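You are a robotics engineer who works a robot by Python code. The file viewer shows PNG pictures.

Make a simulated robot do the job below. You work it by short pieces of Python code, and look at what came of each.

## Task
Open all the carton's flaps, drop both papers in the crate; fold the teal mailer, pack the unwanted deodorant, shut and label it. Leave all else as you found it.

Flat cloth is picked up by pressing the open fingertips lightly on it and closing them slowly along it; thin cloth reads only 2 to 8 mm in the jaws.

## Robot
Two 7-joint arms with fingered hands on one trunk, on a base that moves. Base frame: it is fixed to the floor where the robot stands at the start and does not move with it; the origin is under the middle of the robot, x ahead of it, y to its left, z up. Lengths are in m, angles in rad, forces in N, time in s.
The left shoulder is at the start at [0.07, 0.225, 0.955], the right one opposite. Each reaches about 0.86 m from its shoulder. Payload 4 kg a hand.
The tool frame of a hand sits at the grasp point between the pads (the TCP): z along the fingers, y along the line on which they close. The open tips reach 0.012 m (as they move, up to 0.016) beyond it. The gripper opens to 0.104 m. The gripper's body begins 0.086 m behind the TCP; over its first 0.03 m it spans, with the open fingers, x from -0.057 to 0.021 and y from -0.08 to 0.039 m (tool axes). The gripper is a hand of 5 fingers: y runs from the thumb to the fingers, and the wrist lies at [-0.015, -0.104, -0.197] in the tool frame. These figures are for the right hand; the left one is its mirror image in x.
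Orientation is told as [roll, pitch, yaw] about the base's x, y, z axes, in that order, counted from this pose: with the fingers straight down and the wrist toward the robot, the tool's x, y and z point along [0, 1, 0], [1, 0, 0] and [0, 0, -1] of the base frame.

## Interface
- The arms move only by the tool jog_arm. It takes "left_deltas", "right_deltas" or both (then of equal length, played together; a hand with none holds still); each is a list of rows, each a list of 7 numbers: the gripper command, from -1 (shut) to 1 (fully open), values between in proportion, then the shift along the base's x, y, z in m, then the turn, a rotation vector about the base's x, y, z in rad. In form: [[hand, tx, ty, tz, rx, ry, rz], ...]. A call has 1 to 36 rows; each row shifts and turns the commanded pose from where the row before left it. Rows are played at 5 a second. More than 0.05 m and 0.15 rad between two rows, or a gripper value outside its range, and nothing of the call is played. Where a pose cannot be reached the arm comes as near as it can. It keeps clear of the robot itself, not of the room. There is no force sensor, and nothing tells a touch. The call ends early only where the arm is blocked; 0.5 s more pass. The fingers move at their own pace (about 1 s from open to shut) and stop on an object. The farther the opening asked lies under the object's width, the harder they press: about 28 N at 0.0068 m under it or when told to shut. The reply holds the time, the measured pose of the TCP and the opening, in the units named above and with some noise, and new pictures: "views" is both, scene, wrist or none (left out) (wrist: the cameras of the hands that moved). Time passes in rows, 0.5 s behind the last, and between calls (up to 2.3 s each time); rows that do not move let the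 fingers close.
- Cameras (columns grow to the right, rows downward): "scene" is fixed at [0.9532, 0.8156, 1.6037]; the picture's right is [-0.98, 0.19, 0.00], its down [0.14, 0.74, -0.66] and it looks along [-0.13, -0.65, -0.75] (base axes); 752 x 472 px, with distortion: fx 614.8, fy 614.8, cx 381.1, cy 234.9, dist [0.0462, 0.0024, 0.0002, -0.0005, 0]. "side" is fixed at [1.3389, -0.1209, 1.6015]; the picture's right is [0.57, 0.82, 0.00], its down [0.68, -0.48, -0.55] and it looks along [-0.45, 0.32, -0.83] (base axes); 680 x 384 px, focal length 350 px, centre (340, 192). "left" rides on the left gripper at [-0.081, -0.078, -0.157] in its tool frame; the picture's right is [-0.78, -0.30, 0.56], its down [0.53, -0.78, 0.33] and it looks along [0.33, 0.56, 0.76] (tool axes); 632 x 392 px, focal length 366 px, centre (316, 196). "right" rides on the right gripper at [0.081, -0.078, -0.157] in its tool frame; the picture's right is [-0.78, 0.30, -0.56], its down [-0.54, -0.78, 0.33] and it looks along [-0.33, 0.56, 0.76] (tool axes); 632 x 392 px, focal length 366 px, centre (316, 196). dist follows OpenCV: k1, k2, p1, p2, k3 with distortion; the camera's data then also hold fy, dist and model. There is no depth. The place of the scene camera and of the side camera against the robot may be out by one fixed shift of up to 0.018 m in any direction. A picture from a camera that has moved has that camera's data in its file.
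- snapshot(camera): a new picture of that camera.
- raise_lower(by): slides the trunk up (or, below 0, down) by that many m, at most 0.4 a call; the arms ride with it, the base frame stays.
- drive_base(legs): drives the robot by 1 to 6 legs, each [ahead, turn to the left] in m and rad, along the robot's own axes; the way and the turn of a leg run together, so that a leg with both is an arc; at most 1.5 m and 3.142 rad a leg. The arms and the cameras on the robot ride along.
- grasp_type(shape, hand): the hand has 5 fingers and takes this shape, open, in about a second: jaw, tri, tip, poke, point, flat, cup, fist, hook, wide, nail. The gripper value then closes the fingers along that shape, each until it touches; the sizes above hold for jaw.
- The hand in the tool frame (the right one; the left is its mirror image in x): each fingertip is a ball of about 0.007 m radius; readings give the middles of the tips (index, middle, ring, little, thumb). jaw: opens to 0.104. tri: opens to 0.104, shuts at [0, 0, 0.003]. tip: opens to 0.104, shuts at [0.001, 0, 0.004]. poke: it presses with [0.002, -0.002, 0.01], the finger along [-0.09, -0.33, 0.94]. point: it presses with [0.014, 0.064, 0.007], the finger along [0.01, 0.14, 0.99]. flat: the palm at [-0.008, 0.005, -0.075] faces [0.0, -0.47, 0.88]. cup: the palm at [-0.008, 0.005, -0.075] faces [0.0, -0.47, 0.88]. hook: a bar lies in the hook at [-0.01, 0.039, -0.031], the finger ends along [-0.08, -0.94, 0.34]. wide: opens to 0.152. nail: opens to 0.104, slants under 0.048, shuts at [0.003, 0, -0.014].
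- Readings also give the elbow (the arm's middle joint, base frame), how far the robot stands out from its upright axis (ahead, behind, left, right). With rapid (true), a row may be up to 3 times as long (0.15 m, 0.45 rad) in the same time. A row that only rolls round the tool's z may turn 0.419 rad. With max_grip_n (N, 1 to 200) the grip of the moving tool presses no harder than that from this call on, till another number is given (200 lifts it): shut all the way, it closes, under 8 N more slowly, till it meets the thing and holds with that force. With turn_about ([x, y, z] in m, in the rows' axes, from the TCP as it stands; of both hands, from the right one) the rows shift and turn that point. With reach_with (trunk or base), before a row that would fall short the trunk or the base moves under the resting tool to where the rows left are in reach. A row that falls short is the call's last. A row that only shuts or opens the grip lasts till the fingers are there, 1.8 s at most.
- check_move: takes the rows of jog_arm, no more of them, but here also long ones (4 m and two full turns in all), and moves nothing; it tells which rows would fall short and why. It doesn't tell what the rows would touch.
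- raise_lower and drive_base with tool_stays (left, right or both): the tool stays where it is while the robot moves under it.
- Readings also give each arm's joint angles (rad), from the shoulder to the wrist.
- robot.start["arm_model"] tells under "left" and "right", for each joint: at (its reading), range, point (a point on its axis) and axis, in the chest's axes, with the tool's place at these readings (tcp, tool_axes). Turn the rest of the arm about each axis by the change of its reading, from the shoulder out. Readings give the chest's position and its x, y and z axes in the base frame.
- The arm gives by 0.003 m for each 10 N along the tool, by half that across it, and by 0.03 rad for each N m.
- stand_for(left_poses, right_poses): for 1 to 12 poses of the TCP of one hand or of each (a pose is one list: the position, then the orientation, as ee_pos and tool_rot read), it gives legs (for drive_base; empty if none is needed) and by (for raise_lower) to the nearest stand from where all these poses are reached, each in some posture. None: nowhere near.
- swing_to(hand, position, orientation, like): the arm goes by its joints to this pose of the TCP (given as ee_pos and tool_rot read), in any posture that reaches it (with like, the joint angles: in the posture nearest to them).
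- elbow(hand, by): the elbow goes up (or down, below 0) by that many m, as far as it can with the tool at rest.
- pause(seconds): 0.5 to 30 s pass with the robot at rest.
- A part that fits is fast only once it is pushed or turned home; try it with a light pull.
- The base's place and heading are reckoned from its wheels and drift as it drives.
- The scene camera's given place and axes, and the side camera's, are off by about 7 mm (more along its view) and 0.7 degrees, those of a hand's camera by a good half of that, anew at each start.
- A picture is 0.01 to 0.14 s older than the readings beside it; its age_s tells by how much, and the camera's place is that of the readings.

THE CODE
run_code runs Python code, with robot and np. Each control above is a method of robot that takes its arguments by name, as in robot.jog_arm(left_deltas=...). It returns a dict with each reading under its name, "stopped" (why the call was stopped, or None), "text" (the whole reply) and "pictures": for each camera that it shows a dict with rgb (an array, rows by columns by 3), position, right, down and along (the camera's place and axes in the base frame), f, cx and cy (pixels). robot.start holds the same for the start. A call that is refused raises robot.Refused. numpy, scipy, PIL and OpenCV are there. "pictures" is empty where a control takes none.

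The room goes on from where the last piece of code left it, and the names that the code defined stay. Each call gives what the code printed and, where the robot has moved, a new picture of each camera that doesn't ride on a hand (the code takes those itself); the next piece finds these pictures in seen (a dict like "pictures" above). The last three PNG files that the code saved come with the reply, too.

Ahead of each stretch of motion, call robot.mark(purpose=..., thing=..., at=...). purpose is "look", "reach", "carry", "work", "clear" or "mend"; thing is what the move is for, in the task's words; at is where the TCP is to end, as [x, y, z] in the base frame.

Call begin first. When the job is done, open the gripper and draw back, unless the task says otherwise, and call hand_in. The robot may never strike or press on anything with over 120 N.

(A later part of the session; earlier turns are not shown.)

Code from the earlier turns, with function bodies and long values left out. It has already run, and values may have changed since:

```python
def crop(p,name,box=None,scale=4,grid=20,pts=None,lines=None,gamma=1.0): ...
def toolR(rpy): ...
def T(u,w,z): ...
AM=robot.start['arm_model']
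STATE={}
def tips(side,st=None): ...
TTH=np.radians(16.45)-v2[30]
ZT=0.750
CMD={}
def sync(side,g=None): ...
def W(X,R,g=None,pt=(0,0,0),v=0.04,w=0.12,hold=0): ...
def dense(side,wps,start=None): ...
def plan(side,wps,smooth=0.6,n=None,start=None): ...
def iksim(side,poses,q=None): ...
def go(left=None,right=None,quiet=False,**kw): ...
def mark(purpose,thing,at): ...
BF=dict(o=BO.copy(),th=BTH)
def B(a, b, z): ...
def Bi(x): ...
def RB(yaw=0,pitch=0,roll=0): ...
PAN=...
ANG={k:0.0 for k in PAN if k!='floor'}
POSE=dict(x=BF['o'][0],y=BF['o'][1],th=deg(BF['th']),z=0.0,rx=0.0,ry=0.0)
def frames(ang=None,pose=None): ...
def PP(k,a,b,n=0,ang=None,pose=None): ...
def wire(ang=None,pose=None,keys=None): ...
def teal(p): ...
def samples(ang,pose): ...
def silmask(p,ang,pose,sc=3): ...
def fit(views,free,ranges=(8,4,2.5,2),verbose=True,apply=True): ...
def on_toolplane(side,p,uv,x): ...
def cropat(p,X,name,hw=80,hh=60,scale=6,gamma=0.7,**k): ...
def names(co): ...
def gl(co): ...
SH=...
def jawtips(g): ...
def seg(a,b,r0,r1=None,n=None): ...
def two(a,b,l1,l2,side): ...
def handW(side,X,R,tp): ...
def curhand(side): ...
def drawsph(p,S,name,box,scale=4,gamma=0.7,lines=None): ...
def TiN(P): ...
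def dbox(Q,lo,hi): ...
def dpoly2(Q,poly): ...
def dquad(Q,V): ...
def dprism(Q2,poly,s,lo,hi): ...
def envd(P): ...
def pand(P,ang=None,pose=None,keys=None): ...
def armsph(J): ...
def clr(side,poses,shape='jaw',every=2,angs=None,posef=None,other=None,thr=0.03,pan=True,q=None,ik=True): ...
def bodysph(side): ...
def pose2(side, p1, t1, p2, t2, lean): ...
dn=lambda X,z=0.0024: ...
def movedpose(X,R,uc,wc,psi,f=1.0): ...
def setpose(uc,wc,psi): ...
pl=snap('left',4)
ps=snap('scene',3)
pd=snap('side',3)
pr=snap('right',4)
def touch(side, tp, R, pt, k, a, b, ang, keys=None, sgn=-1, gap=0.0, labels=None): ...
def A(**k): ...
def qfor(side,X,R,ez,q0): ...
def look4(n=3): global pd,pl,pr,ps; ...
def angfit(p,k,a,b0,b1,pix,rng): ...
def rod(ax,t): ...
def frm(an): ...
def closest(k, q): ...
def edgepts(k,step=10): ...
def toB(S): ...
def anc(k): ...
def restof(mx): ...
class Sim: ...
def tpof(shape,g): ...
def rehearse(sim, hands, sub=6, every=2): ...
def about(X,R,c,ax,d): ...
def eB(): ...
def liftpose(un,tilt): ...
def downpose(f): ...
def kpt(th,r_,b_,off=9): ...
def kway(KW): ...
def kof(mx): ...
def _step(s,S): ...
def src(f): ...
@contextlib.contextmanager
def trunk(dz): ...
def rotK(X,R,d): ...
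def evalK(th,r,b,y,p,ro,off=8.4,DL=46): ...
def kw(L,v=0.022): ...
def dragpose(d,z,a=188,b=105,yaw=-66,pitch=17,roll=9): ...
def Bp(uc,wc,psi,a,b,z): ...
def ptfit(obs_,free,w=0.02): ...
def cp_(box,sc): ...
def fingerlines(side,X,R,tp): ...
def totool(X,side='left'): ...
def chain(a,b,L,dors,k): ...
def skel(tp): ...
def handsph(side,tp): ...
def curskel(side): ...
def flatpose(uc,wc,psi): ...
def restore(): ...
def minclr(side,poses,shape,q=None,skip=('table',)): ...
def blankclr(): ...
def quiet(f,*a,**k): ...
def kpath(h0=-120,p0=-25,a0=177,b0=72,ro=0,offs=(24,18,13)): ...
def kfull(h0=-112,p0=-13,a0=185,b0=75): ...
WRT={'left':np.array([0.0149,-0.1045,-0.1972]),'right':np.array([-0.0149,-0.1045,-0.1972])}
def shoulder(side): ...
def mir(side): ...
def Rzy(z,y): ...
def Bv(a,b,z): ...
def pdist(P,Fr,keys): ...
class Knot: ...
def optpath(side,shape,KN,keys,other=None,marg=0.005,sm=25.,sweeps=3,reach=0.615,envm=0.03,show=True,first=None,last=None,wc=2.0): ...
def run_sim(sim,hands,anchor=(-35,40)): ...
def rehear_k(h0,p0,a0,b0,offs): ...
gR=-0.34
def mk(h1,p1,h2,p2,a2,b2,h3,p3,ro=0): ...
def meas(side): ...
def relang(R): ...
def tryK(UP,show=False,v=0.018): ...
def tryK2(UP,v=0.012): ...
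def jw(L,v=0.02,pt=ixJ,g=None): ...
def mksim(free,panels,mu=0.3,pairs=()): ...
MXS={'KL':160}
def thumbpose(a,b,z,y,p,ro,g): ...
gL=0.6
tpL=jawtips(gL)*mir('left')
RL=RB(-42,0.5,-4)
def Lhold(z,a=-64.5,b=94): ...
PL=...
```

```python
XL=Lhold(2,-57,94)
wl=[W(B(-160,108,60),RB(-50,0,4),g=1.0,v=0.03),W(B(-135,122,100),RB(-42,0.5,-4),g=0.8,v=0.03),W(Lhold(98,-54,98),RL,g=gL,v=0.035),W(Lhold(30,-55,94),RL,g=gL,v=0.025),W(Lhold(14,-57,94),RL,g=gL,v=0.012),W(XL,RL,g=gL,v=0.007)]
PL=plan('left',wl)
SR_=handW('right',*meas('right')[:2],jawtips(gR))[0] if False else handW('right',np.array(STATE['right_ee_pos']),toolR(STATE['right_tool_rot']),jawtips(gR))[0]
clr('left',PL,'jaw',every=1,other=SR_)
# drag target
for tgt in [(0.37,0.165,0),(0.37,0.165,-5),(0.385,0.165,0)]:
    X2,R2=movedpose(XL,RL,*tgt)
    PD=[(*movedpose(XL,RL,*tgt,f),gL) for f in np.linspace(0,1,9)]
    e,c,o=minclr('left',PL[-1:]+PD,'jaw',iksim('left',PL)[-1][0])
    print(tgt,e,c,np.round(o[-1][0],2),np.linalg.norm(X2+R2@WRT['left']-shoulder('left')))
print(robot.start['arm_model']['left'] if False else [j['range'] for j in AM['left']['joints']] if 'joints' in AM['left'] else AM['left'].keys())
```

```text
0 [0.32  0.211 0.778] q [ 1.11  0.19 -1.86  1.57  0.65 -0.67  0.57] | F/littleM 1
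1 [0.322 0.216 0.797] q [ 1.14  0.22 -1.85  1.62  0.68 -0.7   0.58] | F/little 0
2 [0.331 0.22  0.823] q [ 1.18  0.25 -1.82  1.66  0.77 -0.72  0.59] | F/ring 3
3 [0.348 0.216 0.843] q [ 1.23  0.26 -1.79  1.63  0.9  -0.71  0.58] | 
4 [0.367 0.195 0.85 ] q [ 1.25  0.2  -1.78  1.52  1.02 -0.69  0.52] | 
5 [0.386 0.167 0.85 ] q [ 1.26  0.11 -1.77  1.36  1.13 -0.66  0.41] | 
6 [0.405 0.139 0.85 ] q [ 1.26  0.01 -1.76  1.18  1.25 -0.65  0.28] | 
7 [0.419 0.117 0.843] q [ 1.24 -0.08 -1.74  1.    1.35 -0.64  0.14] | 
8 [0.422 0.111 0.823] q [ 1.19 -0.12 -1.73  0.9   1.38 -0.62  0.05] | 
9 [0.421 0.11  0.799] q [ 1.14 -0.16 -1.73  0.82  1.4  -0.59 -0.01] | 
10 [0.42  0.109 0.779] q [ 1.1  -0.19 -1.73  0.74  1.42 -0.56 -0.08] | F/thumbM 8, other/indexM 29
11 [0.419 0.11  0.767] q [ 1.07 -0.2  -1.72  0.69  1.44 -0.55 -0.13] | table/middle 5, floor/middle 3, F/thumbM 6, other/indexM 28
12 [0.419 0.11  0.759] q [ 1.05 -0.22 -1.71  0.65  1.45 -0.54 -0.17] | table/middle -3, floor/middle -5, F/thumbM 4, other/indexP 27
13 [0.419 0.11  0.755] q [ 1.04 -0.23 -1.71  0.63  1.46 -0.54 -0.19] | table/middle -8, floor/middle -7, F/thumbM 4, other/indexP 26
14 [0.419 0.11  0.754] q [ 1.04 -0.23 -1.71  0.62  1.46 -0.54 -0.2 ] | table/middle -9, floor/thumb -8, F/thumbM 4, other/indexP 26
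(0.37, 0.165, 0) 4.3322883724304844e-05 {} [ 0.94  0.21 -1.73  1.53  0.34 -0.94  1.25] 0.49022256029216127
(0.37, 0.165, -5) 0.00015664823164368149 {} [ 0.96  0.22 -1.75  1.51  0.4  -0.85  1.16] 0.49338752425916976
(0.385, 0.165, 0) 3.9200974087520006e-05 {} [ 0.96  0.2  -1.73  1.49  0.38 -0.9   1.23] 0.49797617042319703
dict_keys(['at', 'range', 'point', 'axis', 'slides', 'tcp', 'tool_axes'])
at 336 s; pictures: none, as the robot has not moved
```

```python
print(np.round(AM['left']['range'],2)); print(np.round(AM['right']['range'],2))
for k,v in PAN.items(): print(k,v)
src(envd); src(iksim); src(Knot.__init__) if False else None
print(list(SH.keys())); 
for k in SH: print(k,np.round(SH[k]*1e3).tolist())
print(MXS)
```

```text
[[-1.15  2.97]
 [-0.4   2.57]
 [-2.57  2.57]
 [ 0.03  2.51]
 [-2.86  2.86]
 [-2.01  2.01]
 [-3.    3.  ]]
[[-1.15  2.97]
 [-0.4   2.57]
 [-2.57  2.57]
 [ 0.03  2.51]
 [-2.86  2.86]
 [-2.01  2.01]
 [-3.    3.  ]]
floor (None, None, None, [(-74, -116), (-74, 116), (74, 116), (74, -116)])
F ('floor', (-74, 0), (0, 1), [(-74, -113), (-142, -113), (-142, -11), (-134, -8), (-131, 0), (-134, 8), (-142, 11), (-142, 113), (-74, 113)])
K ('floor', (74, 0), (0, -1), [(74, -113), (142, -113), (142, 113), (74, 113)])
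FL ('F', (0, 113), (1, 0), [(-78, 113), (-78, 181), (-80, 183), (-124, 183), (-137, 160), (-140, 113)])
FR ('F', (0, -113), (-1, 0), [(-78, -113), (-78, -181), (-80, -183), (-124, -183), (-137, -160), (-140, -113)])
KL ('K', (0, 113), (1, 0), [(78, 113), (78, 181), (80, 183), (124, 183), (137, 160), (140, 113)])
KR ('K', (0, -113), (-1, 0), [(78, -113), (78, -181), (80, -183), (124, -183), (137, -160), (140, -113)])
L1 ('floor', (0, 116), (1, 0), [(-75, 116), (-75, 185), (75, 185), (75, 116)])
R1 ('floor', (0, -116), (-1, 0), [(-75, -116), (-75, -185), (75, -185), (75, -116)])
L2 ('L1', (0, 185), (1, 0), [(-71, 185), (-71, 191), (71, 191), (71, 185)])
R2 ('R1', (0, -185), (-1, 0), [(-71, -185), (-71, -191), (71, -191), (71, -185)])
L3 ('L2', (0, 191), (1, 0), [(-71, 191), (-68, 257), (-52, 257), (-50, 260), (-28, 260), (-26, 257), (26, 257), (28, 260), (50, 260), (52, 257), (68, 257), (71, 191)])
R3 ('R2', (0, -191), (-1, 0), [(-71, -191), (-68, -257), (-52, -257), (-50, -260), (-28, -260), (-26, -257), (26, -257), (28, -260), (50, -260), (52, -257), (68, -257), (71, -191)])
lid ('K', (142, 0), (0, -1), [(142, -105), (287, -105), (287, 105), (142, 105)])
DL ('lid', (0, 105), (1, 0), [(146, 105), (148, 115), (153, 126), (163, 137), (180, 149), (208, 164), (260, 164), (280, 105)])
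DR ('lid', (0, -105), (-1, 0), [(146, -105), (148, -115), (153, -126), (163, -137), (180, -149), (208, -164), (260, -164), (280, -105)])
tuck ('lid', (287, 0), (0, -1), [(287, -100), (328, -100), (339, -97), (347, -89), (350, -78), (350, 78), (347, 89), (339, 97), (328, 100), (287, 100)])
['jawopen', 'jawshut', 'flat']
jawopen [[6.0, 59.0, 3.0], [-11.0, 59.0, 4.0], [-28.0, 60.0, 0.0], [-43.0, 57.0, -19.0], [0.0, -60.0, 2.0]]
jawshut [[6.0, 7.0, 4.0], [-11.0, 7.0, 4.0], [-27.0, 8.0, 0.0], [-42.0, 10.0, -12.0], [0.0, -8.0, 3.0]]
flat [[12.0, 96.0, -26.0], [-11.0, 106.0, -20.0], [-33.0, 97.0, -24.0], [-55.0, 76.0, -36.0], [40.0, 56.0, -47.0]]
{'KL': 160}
at 336 s; pictures: none, as the robot has not moved
```

```python
POSE_now=dict(POSE); BF_now=dict(BF)
def restore():
    POSE.update(POSE_now); BF.update({k:(v.copy() if hasattr(v,'copy') else v) for k,v in BF_now.items()})
def jr(L,v=0.02,side='right'):
    return [W(B(a,b,z),RB(y,p,ro),g=g,pt=jawtips(g)[0]*mir(side),v=(x[0] if x else v)) for a,b,z,y,p,ro,g,*x in L]
def st0(w): return [w['X']-w['R']@w['pt'],w['R'],w['g']]
TG=(0.37,0.165,-3)
XL2,RL2=movedpose(Lhold(11,-57,94),RL,*TG)
flatpose(*TG)
LH=[(XL2,RL2,gL)]
SL_=handW('left',XL2,RL2,jawtips(gL))[0]
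KRs=[(126,-172,30,30,0,0,0.2),(100,-166,28,30,0,0,0.2),(62,-160,30,25,0,0,0.2),(36,-140,34,20,0,0,0.2),(26,-113,37,12,-3,0,0.2),(34,-86,35,5,-8,0,0.2),(54,-68,30,0,-12,0,0.2)]
w_=jr(KRs,0.012); PKR=plan('right',w_[1:],start=st0(w_[0]))
sim=mksim(['K','KR'],['K','KR','lid','DR','F','FR'],pairs=[('KR','R1',1),('KR','floor',1)],mu=0.5)
rehearse(sim,[('right',[tuple(st0(w_[0]))]+PKR,'jaw')],every=1)
print(minclr('right',PKR,'jaw')[:2])
restore()
```

```text
0 K 61 KR -8 | F [0 0 0] 
1 K 61 KR -8 | F [0 0 0] 
2 K 61 KR -8 | F [0 0 0] 
3 K 62 KR 2 | F [0 0 0] 
4 K 69 KR 9 | F [-1  0  0] KR/RindexM 1
5 K 74 KR 17 | F [-1  0 -1] KR/RindexM 1
6 K 79 KR 25 | F [-2  0  0] KR/RindexM 1
7 K 81 KR 37 | F [-2  0  0] KR/RindexP 0, KR/RindexM 2
8 K 81 KR 52 | F [-2  1  0] KR/RindexP 0, KR/RindexM 2
9 K 80 KR 67 | F [-2  1  0] KR/RindexP 1, KR/RindexM 2
10 K 76 KR 81 | F [-1  2 -1] KR/RindexP 1, KR/RindexM 1
11 K 71 KR 92 | F [-1  2  0] KR/RindexP 1, KR/RindexM 1
12 K 67 KR 101 | F [0 2 0] KR/RindexM 2
13 K 64 KR 111 | F [0 2 0] KR/RindexM 1, KR/Rindex 1
14 K 62 KR 121 | F [0 2 0] KR/RindexM 1, KR/Rindex 1
15 K 59 KR 132 | F [1 2 0] KR/Rindex 2
16 K 56 KR 143 | F [1 2 0] KR/Rindex 2
17 K 55 KR 150 | F [2 2 0] KR/Rindex 2
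18 K 55 KR 152 | F [2 2 0] KR/Rindex 2
rest {'K': 61, 'KR': 82}
(np.float64(0.00011619608882363822), {})
at 336 s; pictures: none, as the robot has not moved
```

```python
flatpose(*TG)
KRs=[(126,-172,30,30,0,0,0.2),(100,-166,28,30,0,0,0.2),(62,-160,30,25,0,0,0.2),(36,-140,34,18,-4,0,0.2),(26,-113,37,10,-10,0,0.2),(36,-84,34,2,-15,0,0.1),(62,-64,28,-5,-18,0,0.0),(70,-62,25,-5,-18,0,0.0)]
w_=jr(KRs,0.014); PKR=plan('right',w_[1:],start=st0(w_[0]))
sim=mksim(['K','KR'],['K','KR','lid','DR','F','FR'],pairs=[('KR','R1',1),('KR','floor',1)],mu=0.5)
rehearse(sim,[('right',[tuple(st0(w_[0]))]+PKR,'jaw')],every=2)
clr('right',PKR,'jaw',every=3,other=SL_,pan=False)
print('--- FR')
ANG0=dict(ANG); ANG.update(K=60,KR=86)
for name,FRs in [('h70',[(-140,-166,18,70,0,0,0.3),(-100,-164,17,70,0,0,0.3),(-64,-154,17,72,0,0,0.3),(-46,-132,17,75,0,0,0.3),(-42,-105,17,75,0,4,0.3),(-50,-80,17,70,0,8,0.3),(-58,-68,17,65,0,8,0.3)]),
                 ('h0',[(-112,-156,20,10,-14,0,0.0),(-70,-158,19,10,-14,0,0.0),(-42,-146,18,10,-10,0,0.2),(-28,-120,18,8,-4,0,0.5),(-30,-92,18,4,0,0,0.5),(-44,-72,18,0,0,0,0.2),(-56,-66,18,0,0,0,-0.4)])]:
    w_=jr(FRs,0.014); PFR=plan('right',w_[1:],start=st0(w_[0]))
    sim=mksim(['F','FR'],['K','KR','F','FR'],pairs=[('FR','R1',1),('FR','floor',1)],mu=0.5)
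    print(name); rehearse(sim,[('right',[tuple(st0(w_[0]))]+PFR,'jaw'),('left',LH,'jaw')],every=1)
    print(minclr('right',PFR,'jaw',skip=())[:2])
ANG.update(ANG0); restore()
```

```text
0 K 61 KR -8 | F [0 0 0] 
2 K 61 KR -8 | F [0 0 0] 
4 K 72 KR 12 | F [-1  0 -1] KR/RindexM 1
6 K 81 KR 36 | F [-2  0  0] KR/RindexP 0, KR/RindexM 2
8 K 78 KR 72 | F [-1  2 -1] KR/RindexP 1, KR/RindexM 1
10 K 68 KR 97 | F [-1  2  0] KR/RindexM 2
12 K 62 KR 120 | F [0 2 0] KR/Rindex 2
14 K 55 KR 145 | F [2 2 0] KR/Rindex 2
16 K 54 KR 167 | F [ 2  1 -1] KR/Rindex 3
17 K 53 KR 169 | F [ 3  1 -1] KR/Rindex 3
rest {'K': 61, 'KR': 95}
0 [ 0.454 -0.036  0.783] q [ 1.09  0.84 -1.61  1.07  1.99 -0.53 -0.81] | 
3 [ 0.417 -0.025  0.782] q [ 1.11  0.95 -1.71  1.28  1.86 -0.41 -0.61] | 
6 [ 0.378 -0.006  0.784] q [ 1.21  1.05 -1.92  1.54  1.26 -0.23  0.13] | 
9 [0.355 0.035 0.784] q [ 0.6   1.1  -1.26  1.77  0.36 -0.43  0.88] | 
12 [0.371 0.077 0.777] q [ 0.35  0.93 -1.02  1.82 -0.07 -0.65  1.19] | table/thumb 7
15 [0.402 0.098 0.769] q [ 0.34  0.77 -0.98  1.75 -0.2  -0.76  1.25] | table/thumb -2, other/cam 23
16 [0.404 0.098 0.768] q [ 0.34  0.77 -0.99  1.74 -0.2  -0.75  1.24] | table/thumb -3, other/cam 24
--- FR
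h70
0 F 87 FR -5 | F [0 0 0] 
1 F 85 FR 0 | F [0 0 0] 
2 F 87 FR 5 | F [0 0 0] FR/RlittleM 0
3 F 90 FR 14 | F [1 0 0] FR/RlittleM 1
4 F 90 FR 26 | F [1 0 0] F/LthumbP 0, FR/RlittleM 1, FR/Rlittle 0
5 F 91 FR 38 | F [1 0 0] F/LthumbP 1, FR/RringP 1, FR/RringM 1
6 F 91 FR 52 | F [1 1 0] F/LthumbP 1, FR/RringP 1, FR/RringM 1
7 F 91 FR 67 | F [1 2 0] F/LthumbP 1, FR/RmiddleP 1, FR/RmiddleM 1
8 F 90 FR 84 | F [1 2 0] F/LthumbP 0, FR/RmiddleP 1, FR/RmiddleM 1
9 F 90 FR 99 | F [1 2 0] FR/RmiddleP 1, FR/RmiddleM 1
10 F 88 FR 112 | F [0 4 0] FR/RindexP 1, FR/RindexM 2
11 F 83 FR 127 | F [-1  3  0] FR/RindexM 2, FR/Rindex 1
12 F 80 FR 141 | F [-1  3  0] FR/RindexM 1, FR/Rindex 2
13 F 80 FR 156 | F [-2  2  0] FR/Rindex 3
14 F 80 FR 165 | F [-2  2  0] FR/Rindex 3
15 F 80 FR 166 | F [-2  2  0] FR/Rindex 3
rest {'F': 85, 'FR': 93}
(np.float64(0.00013059086753937902), {'table': (7, 'middle')})
h0
0 F 86 FR -7 | F [0 0 0] 
1 F 85 FR -0 | F [0 0 0] 
2 F 86 FR 3 | F [0 0 0] 
3 F 90 FR 11 | F [1 0 0] FR/RmiddleP 0, FR/RmiddleM 0
4 F 90 FR 23 | F [1 0 0] F/LthumbP 1, FR/RmiddleP 1, FR/RmiddleM 1
5 F 91 FR 36 | F [1 0 0] F/LthumbP 1, FR/RmiddleP 1, FR/RmiddleM 1
6 F 90 FR 52 | F [1 1 0] F/LthumbP 0, FR/RindexM 1, FR/Rindex 1
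7 F 91 FR 71 | F [1 2 0] F/LthumbP 1, FR/RindexP 1, FR/RindexM 1
8 F 90 FR 90 | F [1 2 0] F/LthumbP 0, FR/RindexP 2, FR/RindexM 1
9 F 90 FR 108 | F [ 0  3 -1] FR/RindexP 3
10 F 89 FR 123 | F [ 0  3 -1] FR/RindexP 3
11 F 82 FR 131 | F [-1  2  0] FR/RindexP 1, FR/Rindex 1
12 F 81 FR 146 | F [-1  2  0] FR/Rindex 3
13 F 78 FR 165 | F [-2  1  0] FR/Rindex 3
14 F 80 FR 165 | F [-2  2  0] FR/Rindex 3
rest {'F': 85, 'FR': 92}
(np.float64(2.4153657040975766e-05), {'table': (-4, 'thumb')})
at 336 s; pictures: none, as the robot has not moved
```

```python
wl=[W(B(-168,110,55),RB(-50,0,4),g=1.0,v=0.03),W(B(-138,122,101),RB(-42,0.5,-4),g=0.8,v=0.03),W(Lhold(98,-54,98),RL,g=gL,v=0.035),W(Lhold(30,-55,94),RL,g=gL,v=0.025),W(Lhold(14,-56.5,94),RL,g=gL,v=0.012),W(Lhold(3,-56.5,94),RL,g=gL,v=0.007)]
PL=plan('left',wl)
mark('reach','teal mailer',PL[-1][0])
r=go(left=PL)
print([np.round(Bi(t)) for t in tips('left')])
look4(); crop(pl,'a.png',None,2,40,lines=wire()); crop(pd,'b.png',(120,160,380,384),4,40,lines=wire(),gamma=0.7)
```

```text
left at T [0.4193 0.1049 0.7637] err mm [ 1.6 -4.3  8.9] rot err [-0.012 -0.02  -0.003] gap 0.0809 elbow [0.293 0.472 1.074] q [1.023, -0.215, -1.616, 0.66, 1.346, -0.559, -0.176]
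t 340.0 chest z 1.2422
[array([15., 20., 10.]), array([25., 34., 11.]), array([38., 43., 13.]), array([49., 56., 27.]), array([-54.,  91.,  10.])]
at 340 s; pictures: scene, side, a.png, b.png
```

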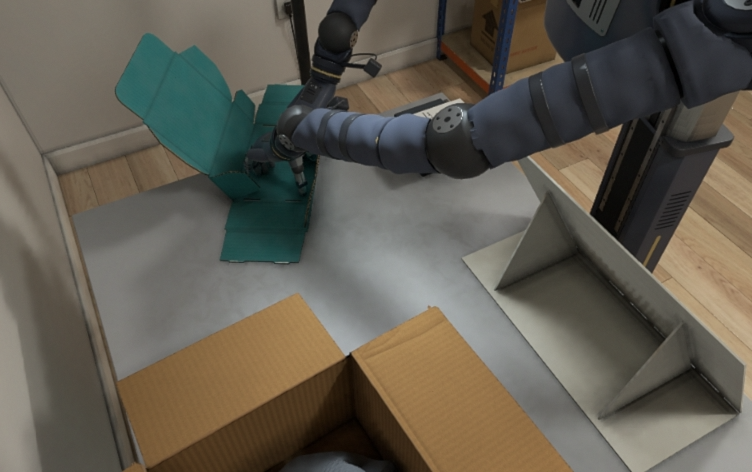

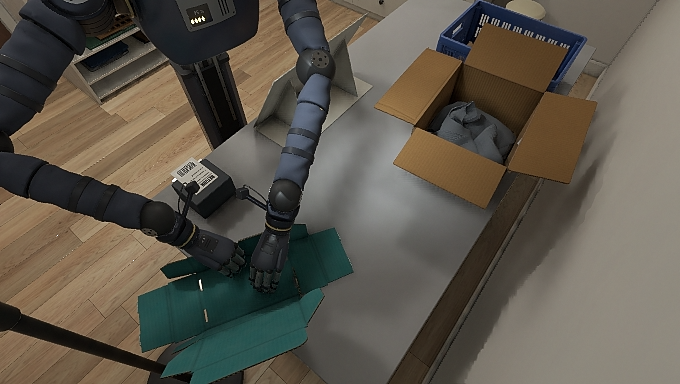

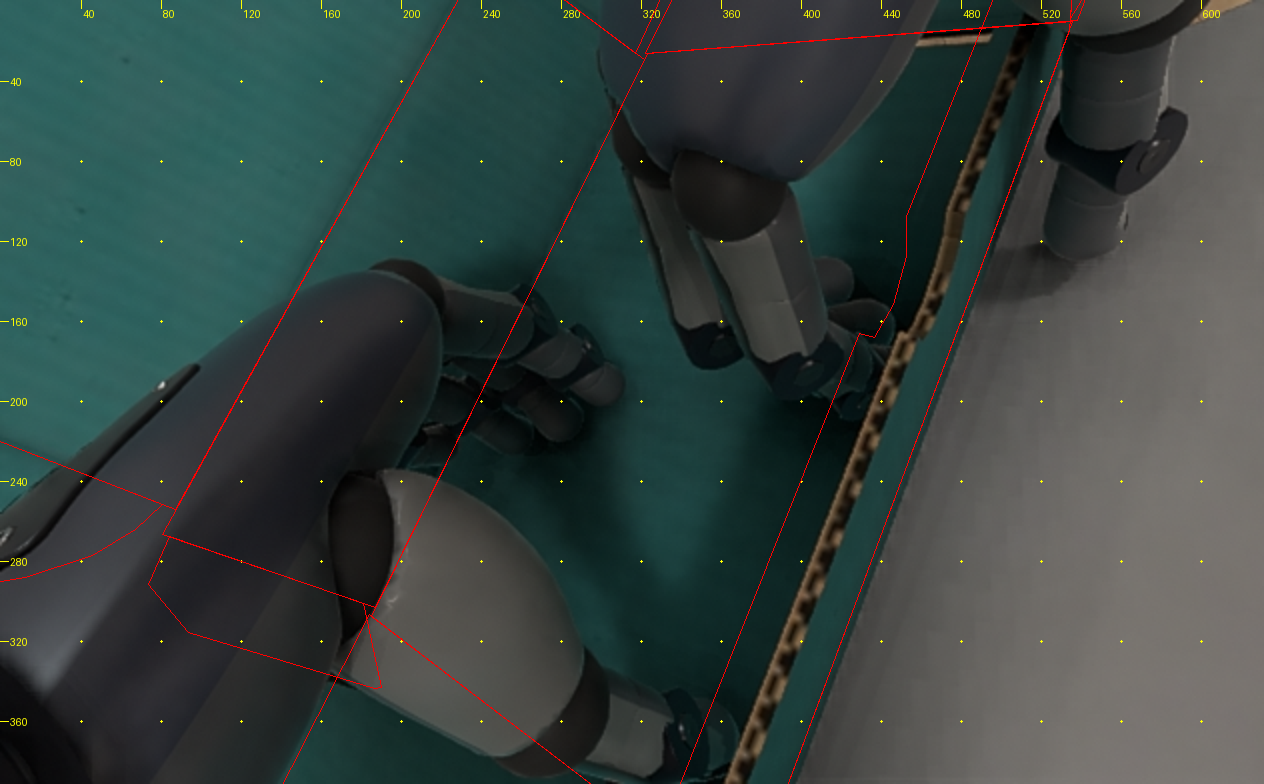

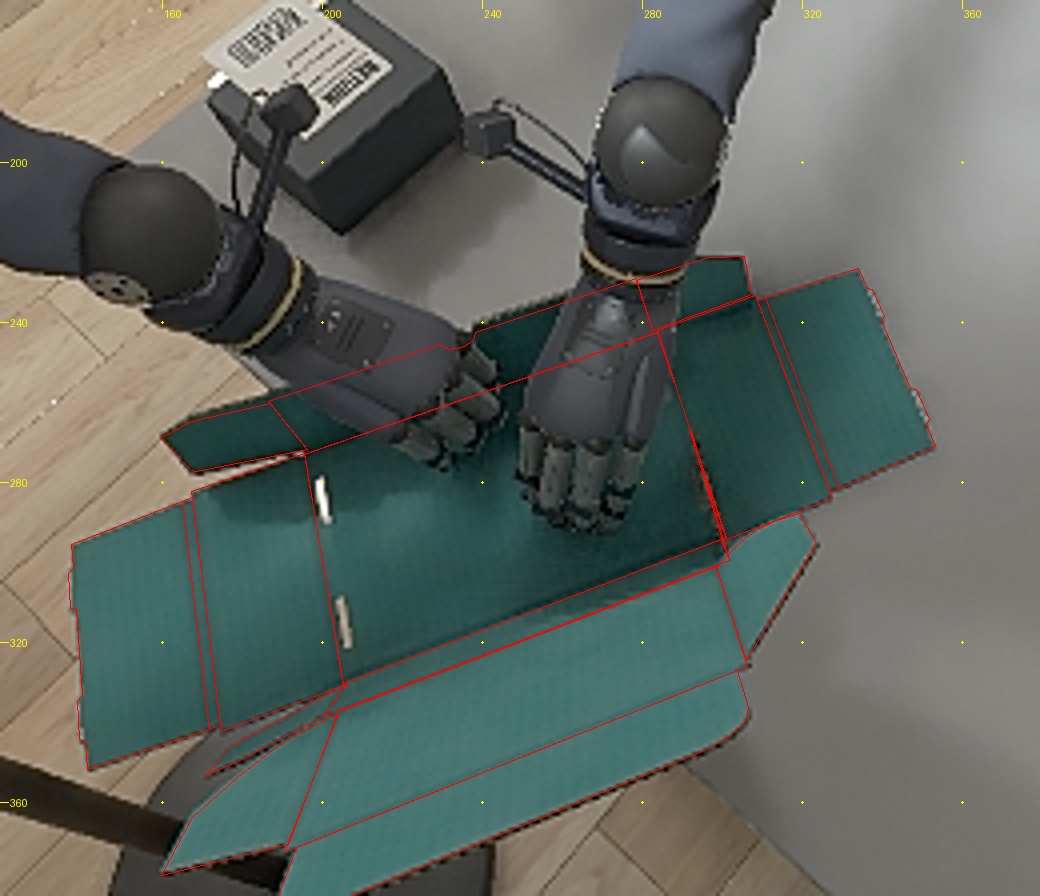

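```python
ANG['F']=78
fit([ps,pd],['x','y','th','F','FL','FR','K','lid'],ranges=(4,2.5,2))
crop(pl,'a.png',None,2,40,lines=wire()); crop(pr,'b.png',None,2,40,lines=wire()); crop(ps,'c.png',(200,60,380,280),5,40,lines=wire(),gamma=0.7)
print(blankclr() if False else '')
Xm,Rm=np.array(STATE['left_ee_pos']),toolR(STATE['left_tool_rot'])
clr('left',[(Xm,Rm,gL)],'jaw')
```

```text
n {'floor': 4, 'F': 19, 'K': 15, 'FL': 32, 'FR': 26, 'KL': 16, 'KR': 31, 'L1': 25, 'R1': 14, 'L3': 77, 'R3': 62, 'lid': 6, 'DL': 47, 'DR': 48, 'tuck': 76} med res 0.33
{'x': 0.9655, 'y': -0.1379, 'th': -13.5, 'F': 82.5, 'FL': -1.8, 'FR': -10.7, 'K': 61.8, 'lid': -8.4} centre T [0.4052 0.0472 0.    ]

0 [0.419 0.105 0.764] q [ 1.02 -0.22 -1.62  0.66  1.35 -0.56 -0.18] | table/middle 2, floor/middle 0
at 340 s; pictures: a.png, b.png, c.png
```

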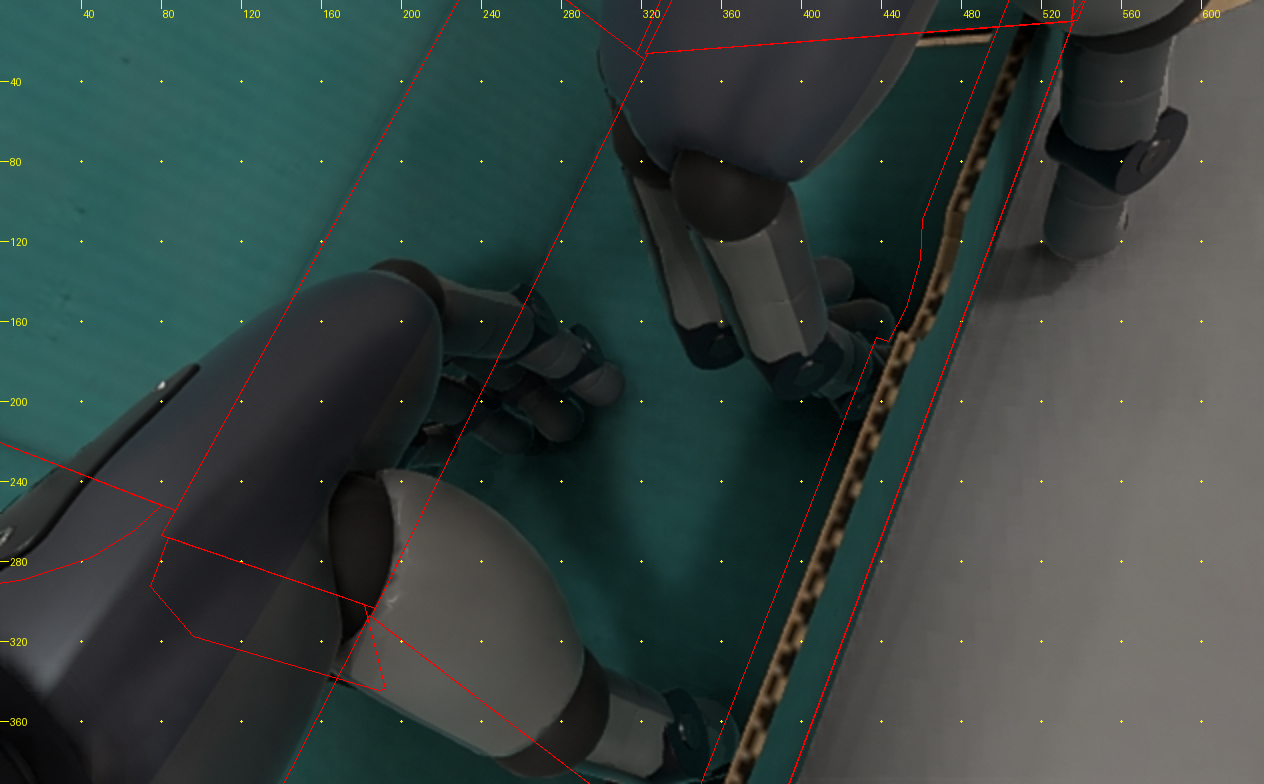

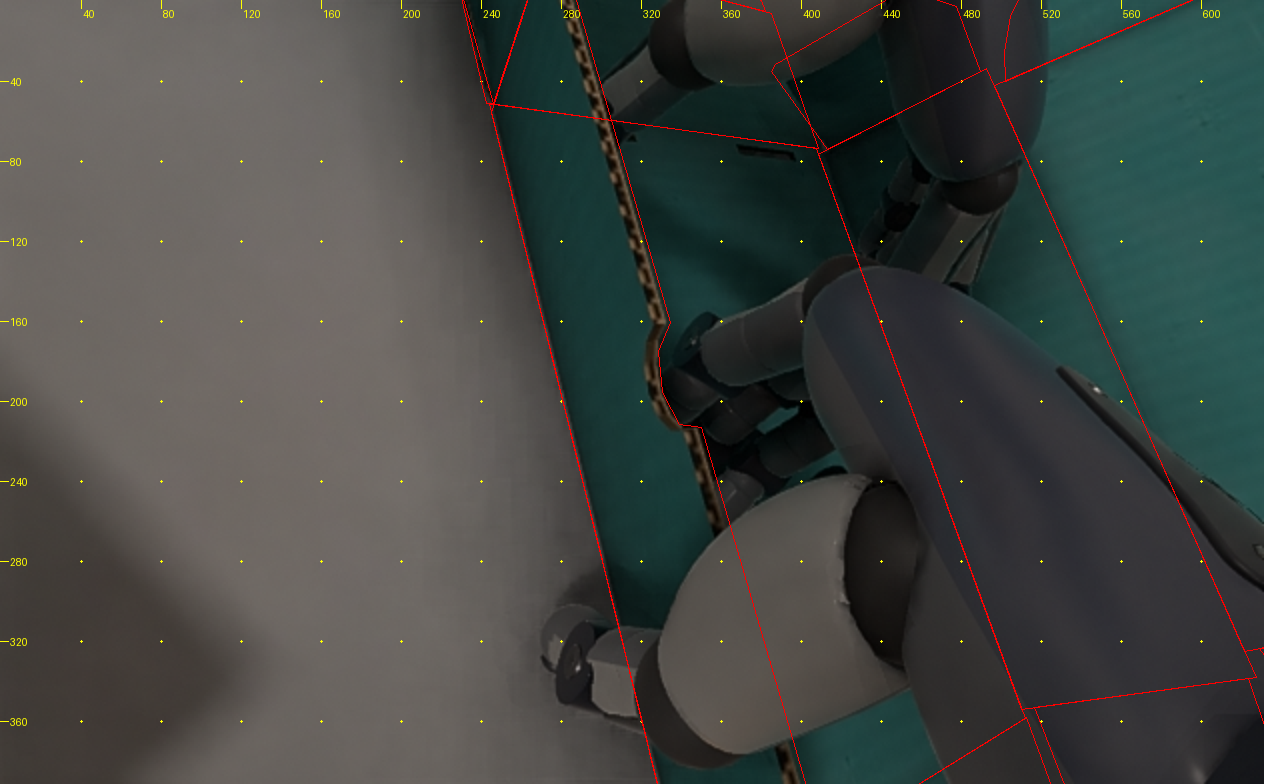

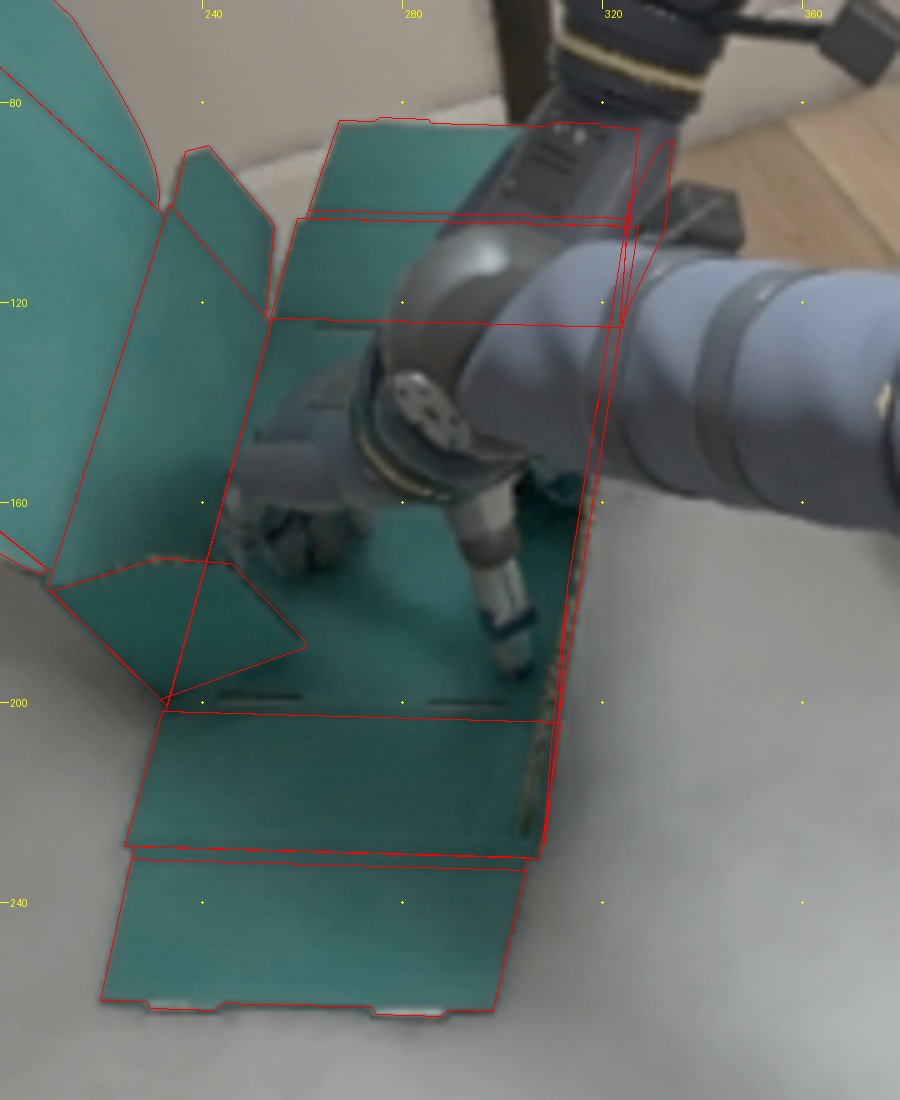

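```python
POSE_now=dict(POSE); BF_now={k:(v.copy() if hasattr(v,'copy') else v) for k,v in BF.items()}
def sm(f): return f*f*(3-2*f)
def posef_(tg,f):
    o_=BF['o']+f*(T(tg[0],tg[1],ZT)-BF['o']); q=dict(POSE); q.update(x=o_[0],y=o_[1],th=POSE['th']+f*(np.degrees(TTH)+tg[2]-POSE['th'])); return q
TG=(0.37,0.165,-3)
Xr,Rr,_=CMD['right']; Xl,Rl,_=CMD['left']
Xrm=np.array(STATE['right_ee_pos'])
nD=11; nW=5
fs=[0]*nW+[sm(f) for f in np.arange(1,nD+1)/nD]
PD=[(*movedpose(Xl,Rl,*TG,f),gL) for f in fs]
flatpose(*TG); Xh=B(45,-205,105); Rh=RB(30,0,0); restore()
wr=[W(Xrm+[0,0,0.012],Rr,g=-0.25,v=0.015),W(Xrm+[0,0,0.09],Rr,g=-0.2,v=0.03),W(T(0.315,0.02,0.865),Rr,g=-0.1,v=0.014),W(Xh-Rh@jawtips(0.2)[0],Rh,g=0.2,v=0.012)]
PR=plan('right',wr); print(len(PR),len(PD))
n=max(len(PR),len(PD)); PD2=PD+[PD[-1]]*(n-len(PD)); fs2=fs+[1]*(n-len(fs))
clr('right',PR,'jaw',every=1,posef=[posef_(TG,f) for f in fs2],other=[handW('left',X+[0,0,0.009],R,jawtips(g))[0] for X,R,g in PD2],thr=0.03)
```

```text
19 16
0 [0.323 0.067 0.755] q [ 0.87  1.04 -1.57  1.68  1.07 -0.45  0.22] | table/middle -9, floor/middle -8, F/index -5, other/ringP 30
1 [0.324 0.067 0.765] q [ 0.88  1.06 -1.57  1.7   1.08 -0.46  0.22] | table/middle 1, floor/middle -2, F/index -3, other/ringP 28
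2 [0.325 0.066 0.783] q [ 0.91  1.08 -1.56  1.75  1.1  -0.5   0.22] | F/index 1, other/ringP 25
3 [0.325 0.066 0.809] q [ 0.95  1.12 -1.54  1.81  1.12 -0.55  0.22] | F/index 5, other/middleP 22
4 [0.325 0.065 0.838] q [ 1.    1.16 -1.53  1.87  1.16 -0.61  0.22] | other/middleP 23
5 [0.324 0.06  0.856] q [ 1.03  1.19 -1.52  1.9   1.2  -0.63  0.2 ] | 
6 [0.321 0.047 0.86 ] q [ 1.03  1.22 -1.51  1.89  1.26 -0.63  0.14] | 
7 [0.318 0.034 0.862] q [ 1.04  1.25 -1.51  1.87  1.32 -0.62  0.07] | 
8 [0.317 0.022 0.864] q [ 1.04  1.26 -1.51  1.85  1.38 -0.62  0.  ] | 
9 [0.321 0.011 0.864] q [ 1.05  1.27 -1.51  1.82  1.42 -0.61 -0.07] | 
10 [0.328 0.001 0.864] q [ 1.05  1.26 -1.5   1.78  1.47 -0.61 -0.14] | 
11 [ 0.334 -0.009  0.863] q [ 1.05  1.25 -1.5   1.74  1.52 -0.6  -0.21] | 
12 [ 0.341 -0.018  0.862] q [ 1.05  1.24 -1.49  1.7   1.56 -0.6  -0.28] | 
13 [ 0.348 -0.028  0.861] q [ 1.05  1.23 -1.48  1.66  1.61 -0.6  -0.35] | 
14 [ 0.354 -0.038  0.861] q [ 1.04  1.22 -1.47  1.62  1.66 -0.6  -0.42] | 
15 [ 0.361 -0.047  0.86 ] q [ 1.04  1.21 -1.46  1.57  1.7  -0.61 -0.49] | 
16 [ 0.368 -0.057  0.859] q [ 1.04  1.19 -1.45  1.52  1.75 -0.61 -0.56] | 
17 [ 0.372 -0.064  0.858] q [ 1.03  1.18 -1.44  1.49  1.78 -0.62 -0.61] | 
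18 [ 0.373 -0.065  0.858] q [ 1.03  1.18 -1.43  1.49  1.78 -0.62 -0.62] |
at 340 s; pictures: none, as the robot has not moved
```

```python
sh_=Bv(1.5,0,0)*(1 if np.linalg.norm(Bv(1,0,0))<0.1 else 1e-3)
print(sh_)
wr=[W(Xrm+sh_+[0,0,0.012],Rr,g=-0.18,v=0.015),W(Xrm+sh_+[0,0,0.09],Rr,g=-0.12,v=0.03),W(T(0.315,0.02,0.865),Rr,g=-0.1,v=0.016),W(Xh-Rh@jawtips(0.2)[0],Rh,g=0.2,v=0.016)]
PR=plan('right',wr); print(len(PR),len(PD))
mark('carry','teal mailer',PD[-1][0])
r=go(left=PD,right=PR)
flatpose(*TG)
look4(); fit([ps,pd],['x','y','th'],ranges=(8,4,2.5,2)); fit([ps,pd],['x','y','th','F','FL','FR','K','lid','KR','R1','R3'],ranges=(4,2.5,2))
print('psi',POSE['th']-np.degrees(TTH)); print([np.round(Bi(t)) for t in tips('left')])
crop(ps,'a.png',(120,20,440,340),3.5,40,lines=wire(),gamma=0.7); crop(pd,'b.png',(140,140,420,384),4,40,lines=wire(),gamma=0.7); crop(pr,'c.png',None,2,40,lines=wire())
```

```text
[ 0.0015 -0.0004  0.    ]
17 16
left at T [0.3564 0.2188 0.7647] err mm [ 4.7 -6.9  9.9] rot err [-0.005 -0.004 -0.008] gap 0.0746 elbow [0.297 0.615 1.026] q [0.845, 0.22, -1.562, 1.534, 0.361, -0.949, 1.026]
right at T [ 0.3705 -0.0652  0.8567] err mm [-2.1 -1.1 -1.7] rot err [ 0.005 -0.001 -0.005] gap 0.0609 elbow [-0.004 -0.139  1.172] q [1.026, 1.201, -1.431, 1.511, 1.777, -0.609, -0.611]
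t 343.9 chest z 1.2417
n {'F': 14, 'K': 4, 'FR': 9, 'KL': 2, 'L3': 1, 'lid': 6, 'DL': 9, 'tuck': 14, 'FL': 7, 'KR': 2, 'R3': 5, 'DR': 10} med res 0.64
{'x': 0.908, 'y': -0.0373, 'th': 14.9} centre T [0.379  0.1601 0.    ]
n {'F': 17, 'K': 4, 'FR': 12, 'KL': 3, 'R3': 9, 'lid': 8, 'DL': 8, 'tuck': 13, 'FL': 5, 'KR': 7, 'DR': 16} med res 0.5
{'x': 0.9149, 'y': -0.0401, 'th': 16.6, 'F': 73.9, 'FL': 1.4, 'FR': -16.6, 'K': 63.3, 'lid': -9.0, 'KR': -2.3, 'R1': 16.9, 'R3': -36.6} centre T [0.3848 0.1554 0.    ]
psi -0.13097314921871472
[array([ 0., 24., 11.]), array([11., 38., 11.]), array([26., 46., 13.]), array([38., 59., 27.]), array([-53.,  90.,  11.])]
at 344 s; pictures: scene, side, a.png, b.png, c.png
```

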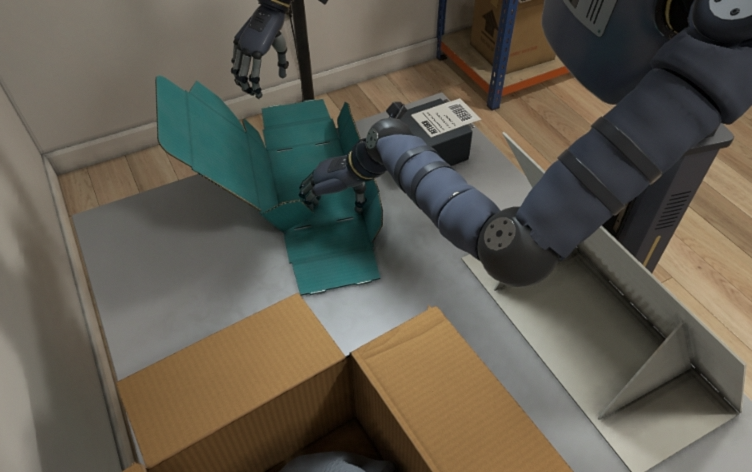

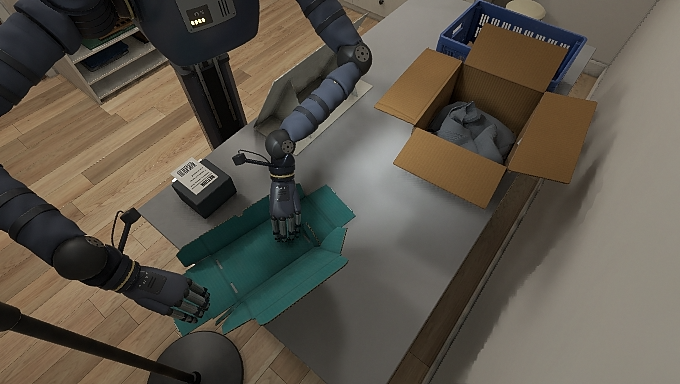

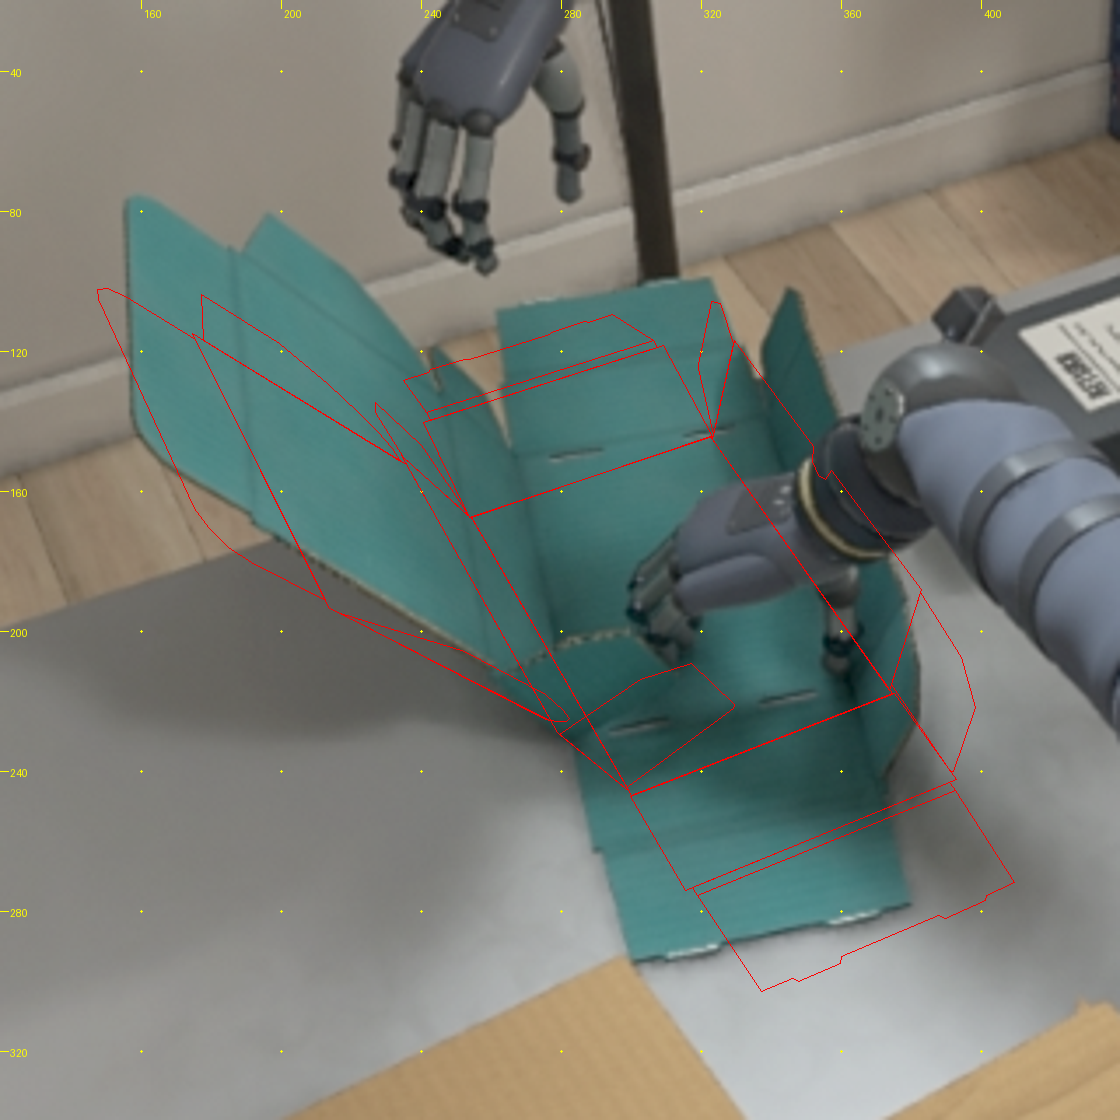

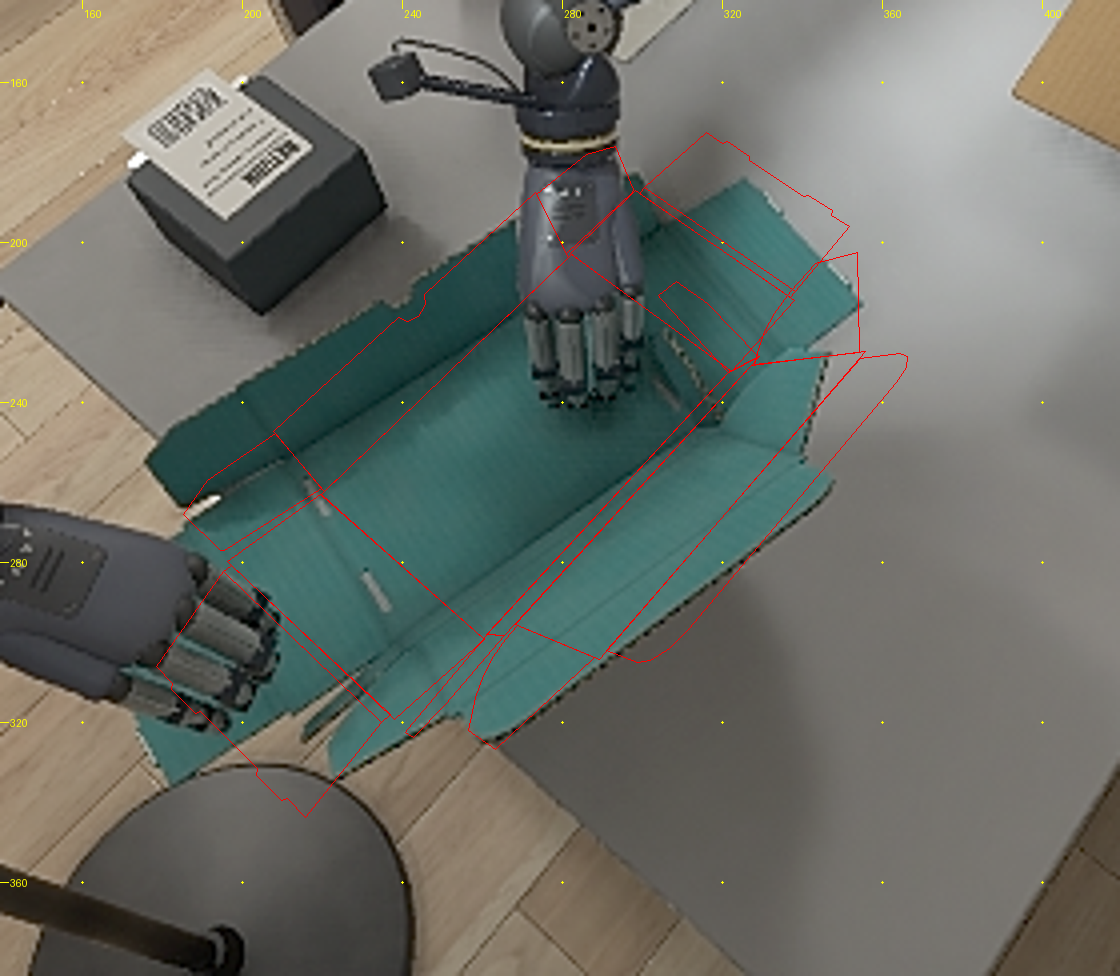

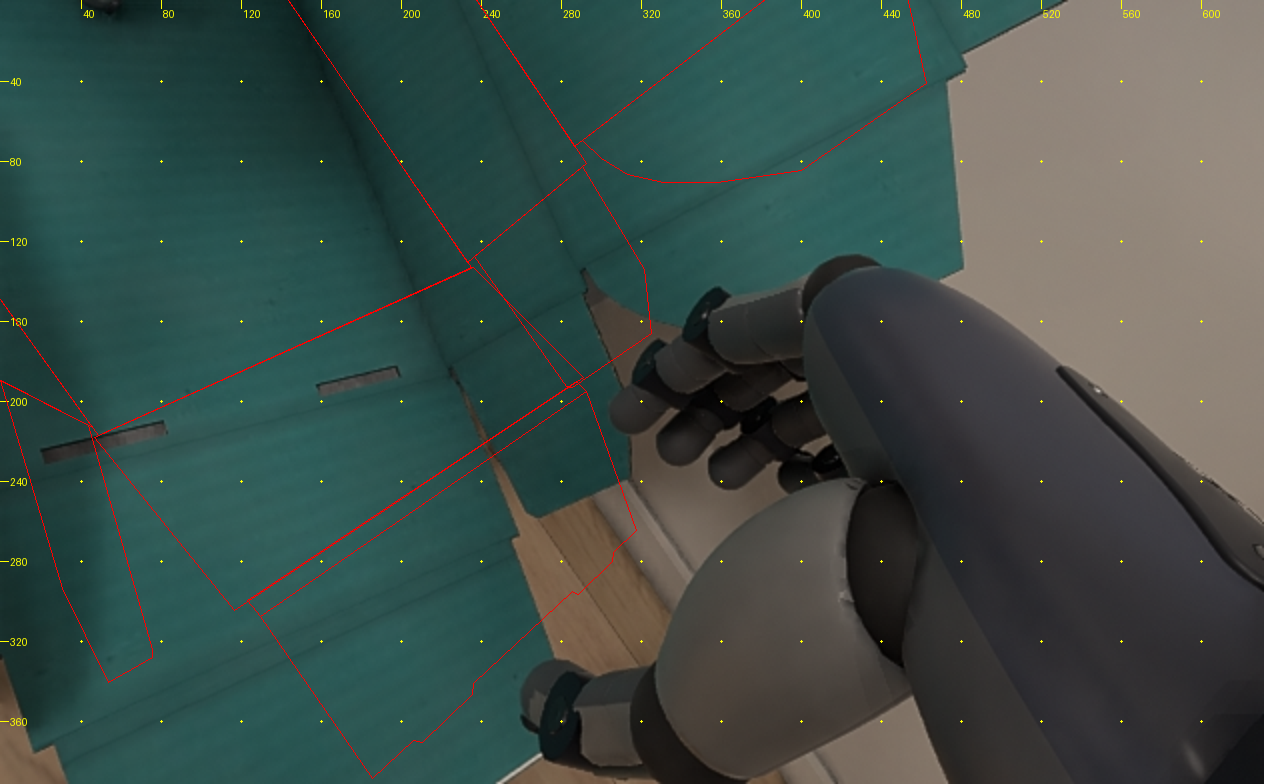

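```python
ANG.update(F=82,FL=-1.8,FR=-10.7,K=61.8,lid=-8.4,KR=-8.3,R1=0,R3=0)
flatpose(0.37,0.14,-14)
c=cp_((120,20),3.5)
ptfit([(ps,'L3',68,257,c(633,962)),(ps,'L3',-68,257,c(910,905)),(ps,'R3',68,-257,c(497,312)),(ps,'R3',-68,-257,c(712,280))],['x','y','th'])
fit([ps,pd],['x','y','th','F','FL','FR','K','lid','KR'],ranges=(4,2.5,2))
print('psi',POSE['th']-np.degrees(TTH)); print([np.round(Bi(t)) for t in tips('left')], relang(toolR(STATE['left_tool_rot'])))
crop(ps,'a.png',(120,20,440,340),3.5,40,lines=wire(),gamma=0.7); crop(pl,'b.png',None,2,40,lines=wire()); crop(pr,'c.png',None,2,40,lines=wire())
```

```text
res [0.4 0.3 0.5 0.1 0.1 0.3 0.  0.6]
{'x': 0.9096, 'y': -0.0624, 'th': 3.0305}
n {'floor': 1, 'F': 53, 'K': 12, 'FL': 27, 'FR': 45, 'KL': 10, 'KR': 18, 'L1': 14, 'R1': 16, 'L3': 70, 'R3': 62, 'lid': 27, 'DL': 59, 'DR': 50, 'tuck': 84} med res 0.27
{'x': 0.9104, 'y': -0.0632, 'th': 3.2, 'F': 67.6, 'FL': 5.4, 'FR': -10.6, 'K': 63.6, 'lid': -11.0, 'KR': -8.7} centre T [0.3738 0.1346 0.    ]
psi -13.46977389850462
[array([ 0., 47., 11.]), array([ 8., 63., 11.]), array([20., 74., 13.]), array([29., 88., 27.]), array([-67.,  98.,  11.])] [-32.    0.2  -4.1]
at 344 s; pictures: a.png, b.png, c.png
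```

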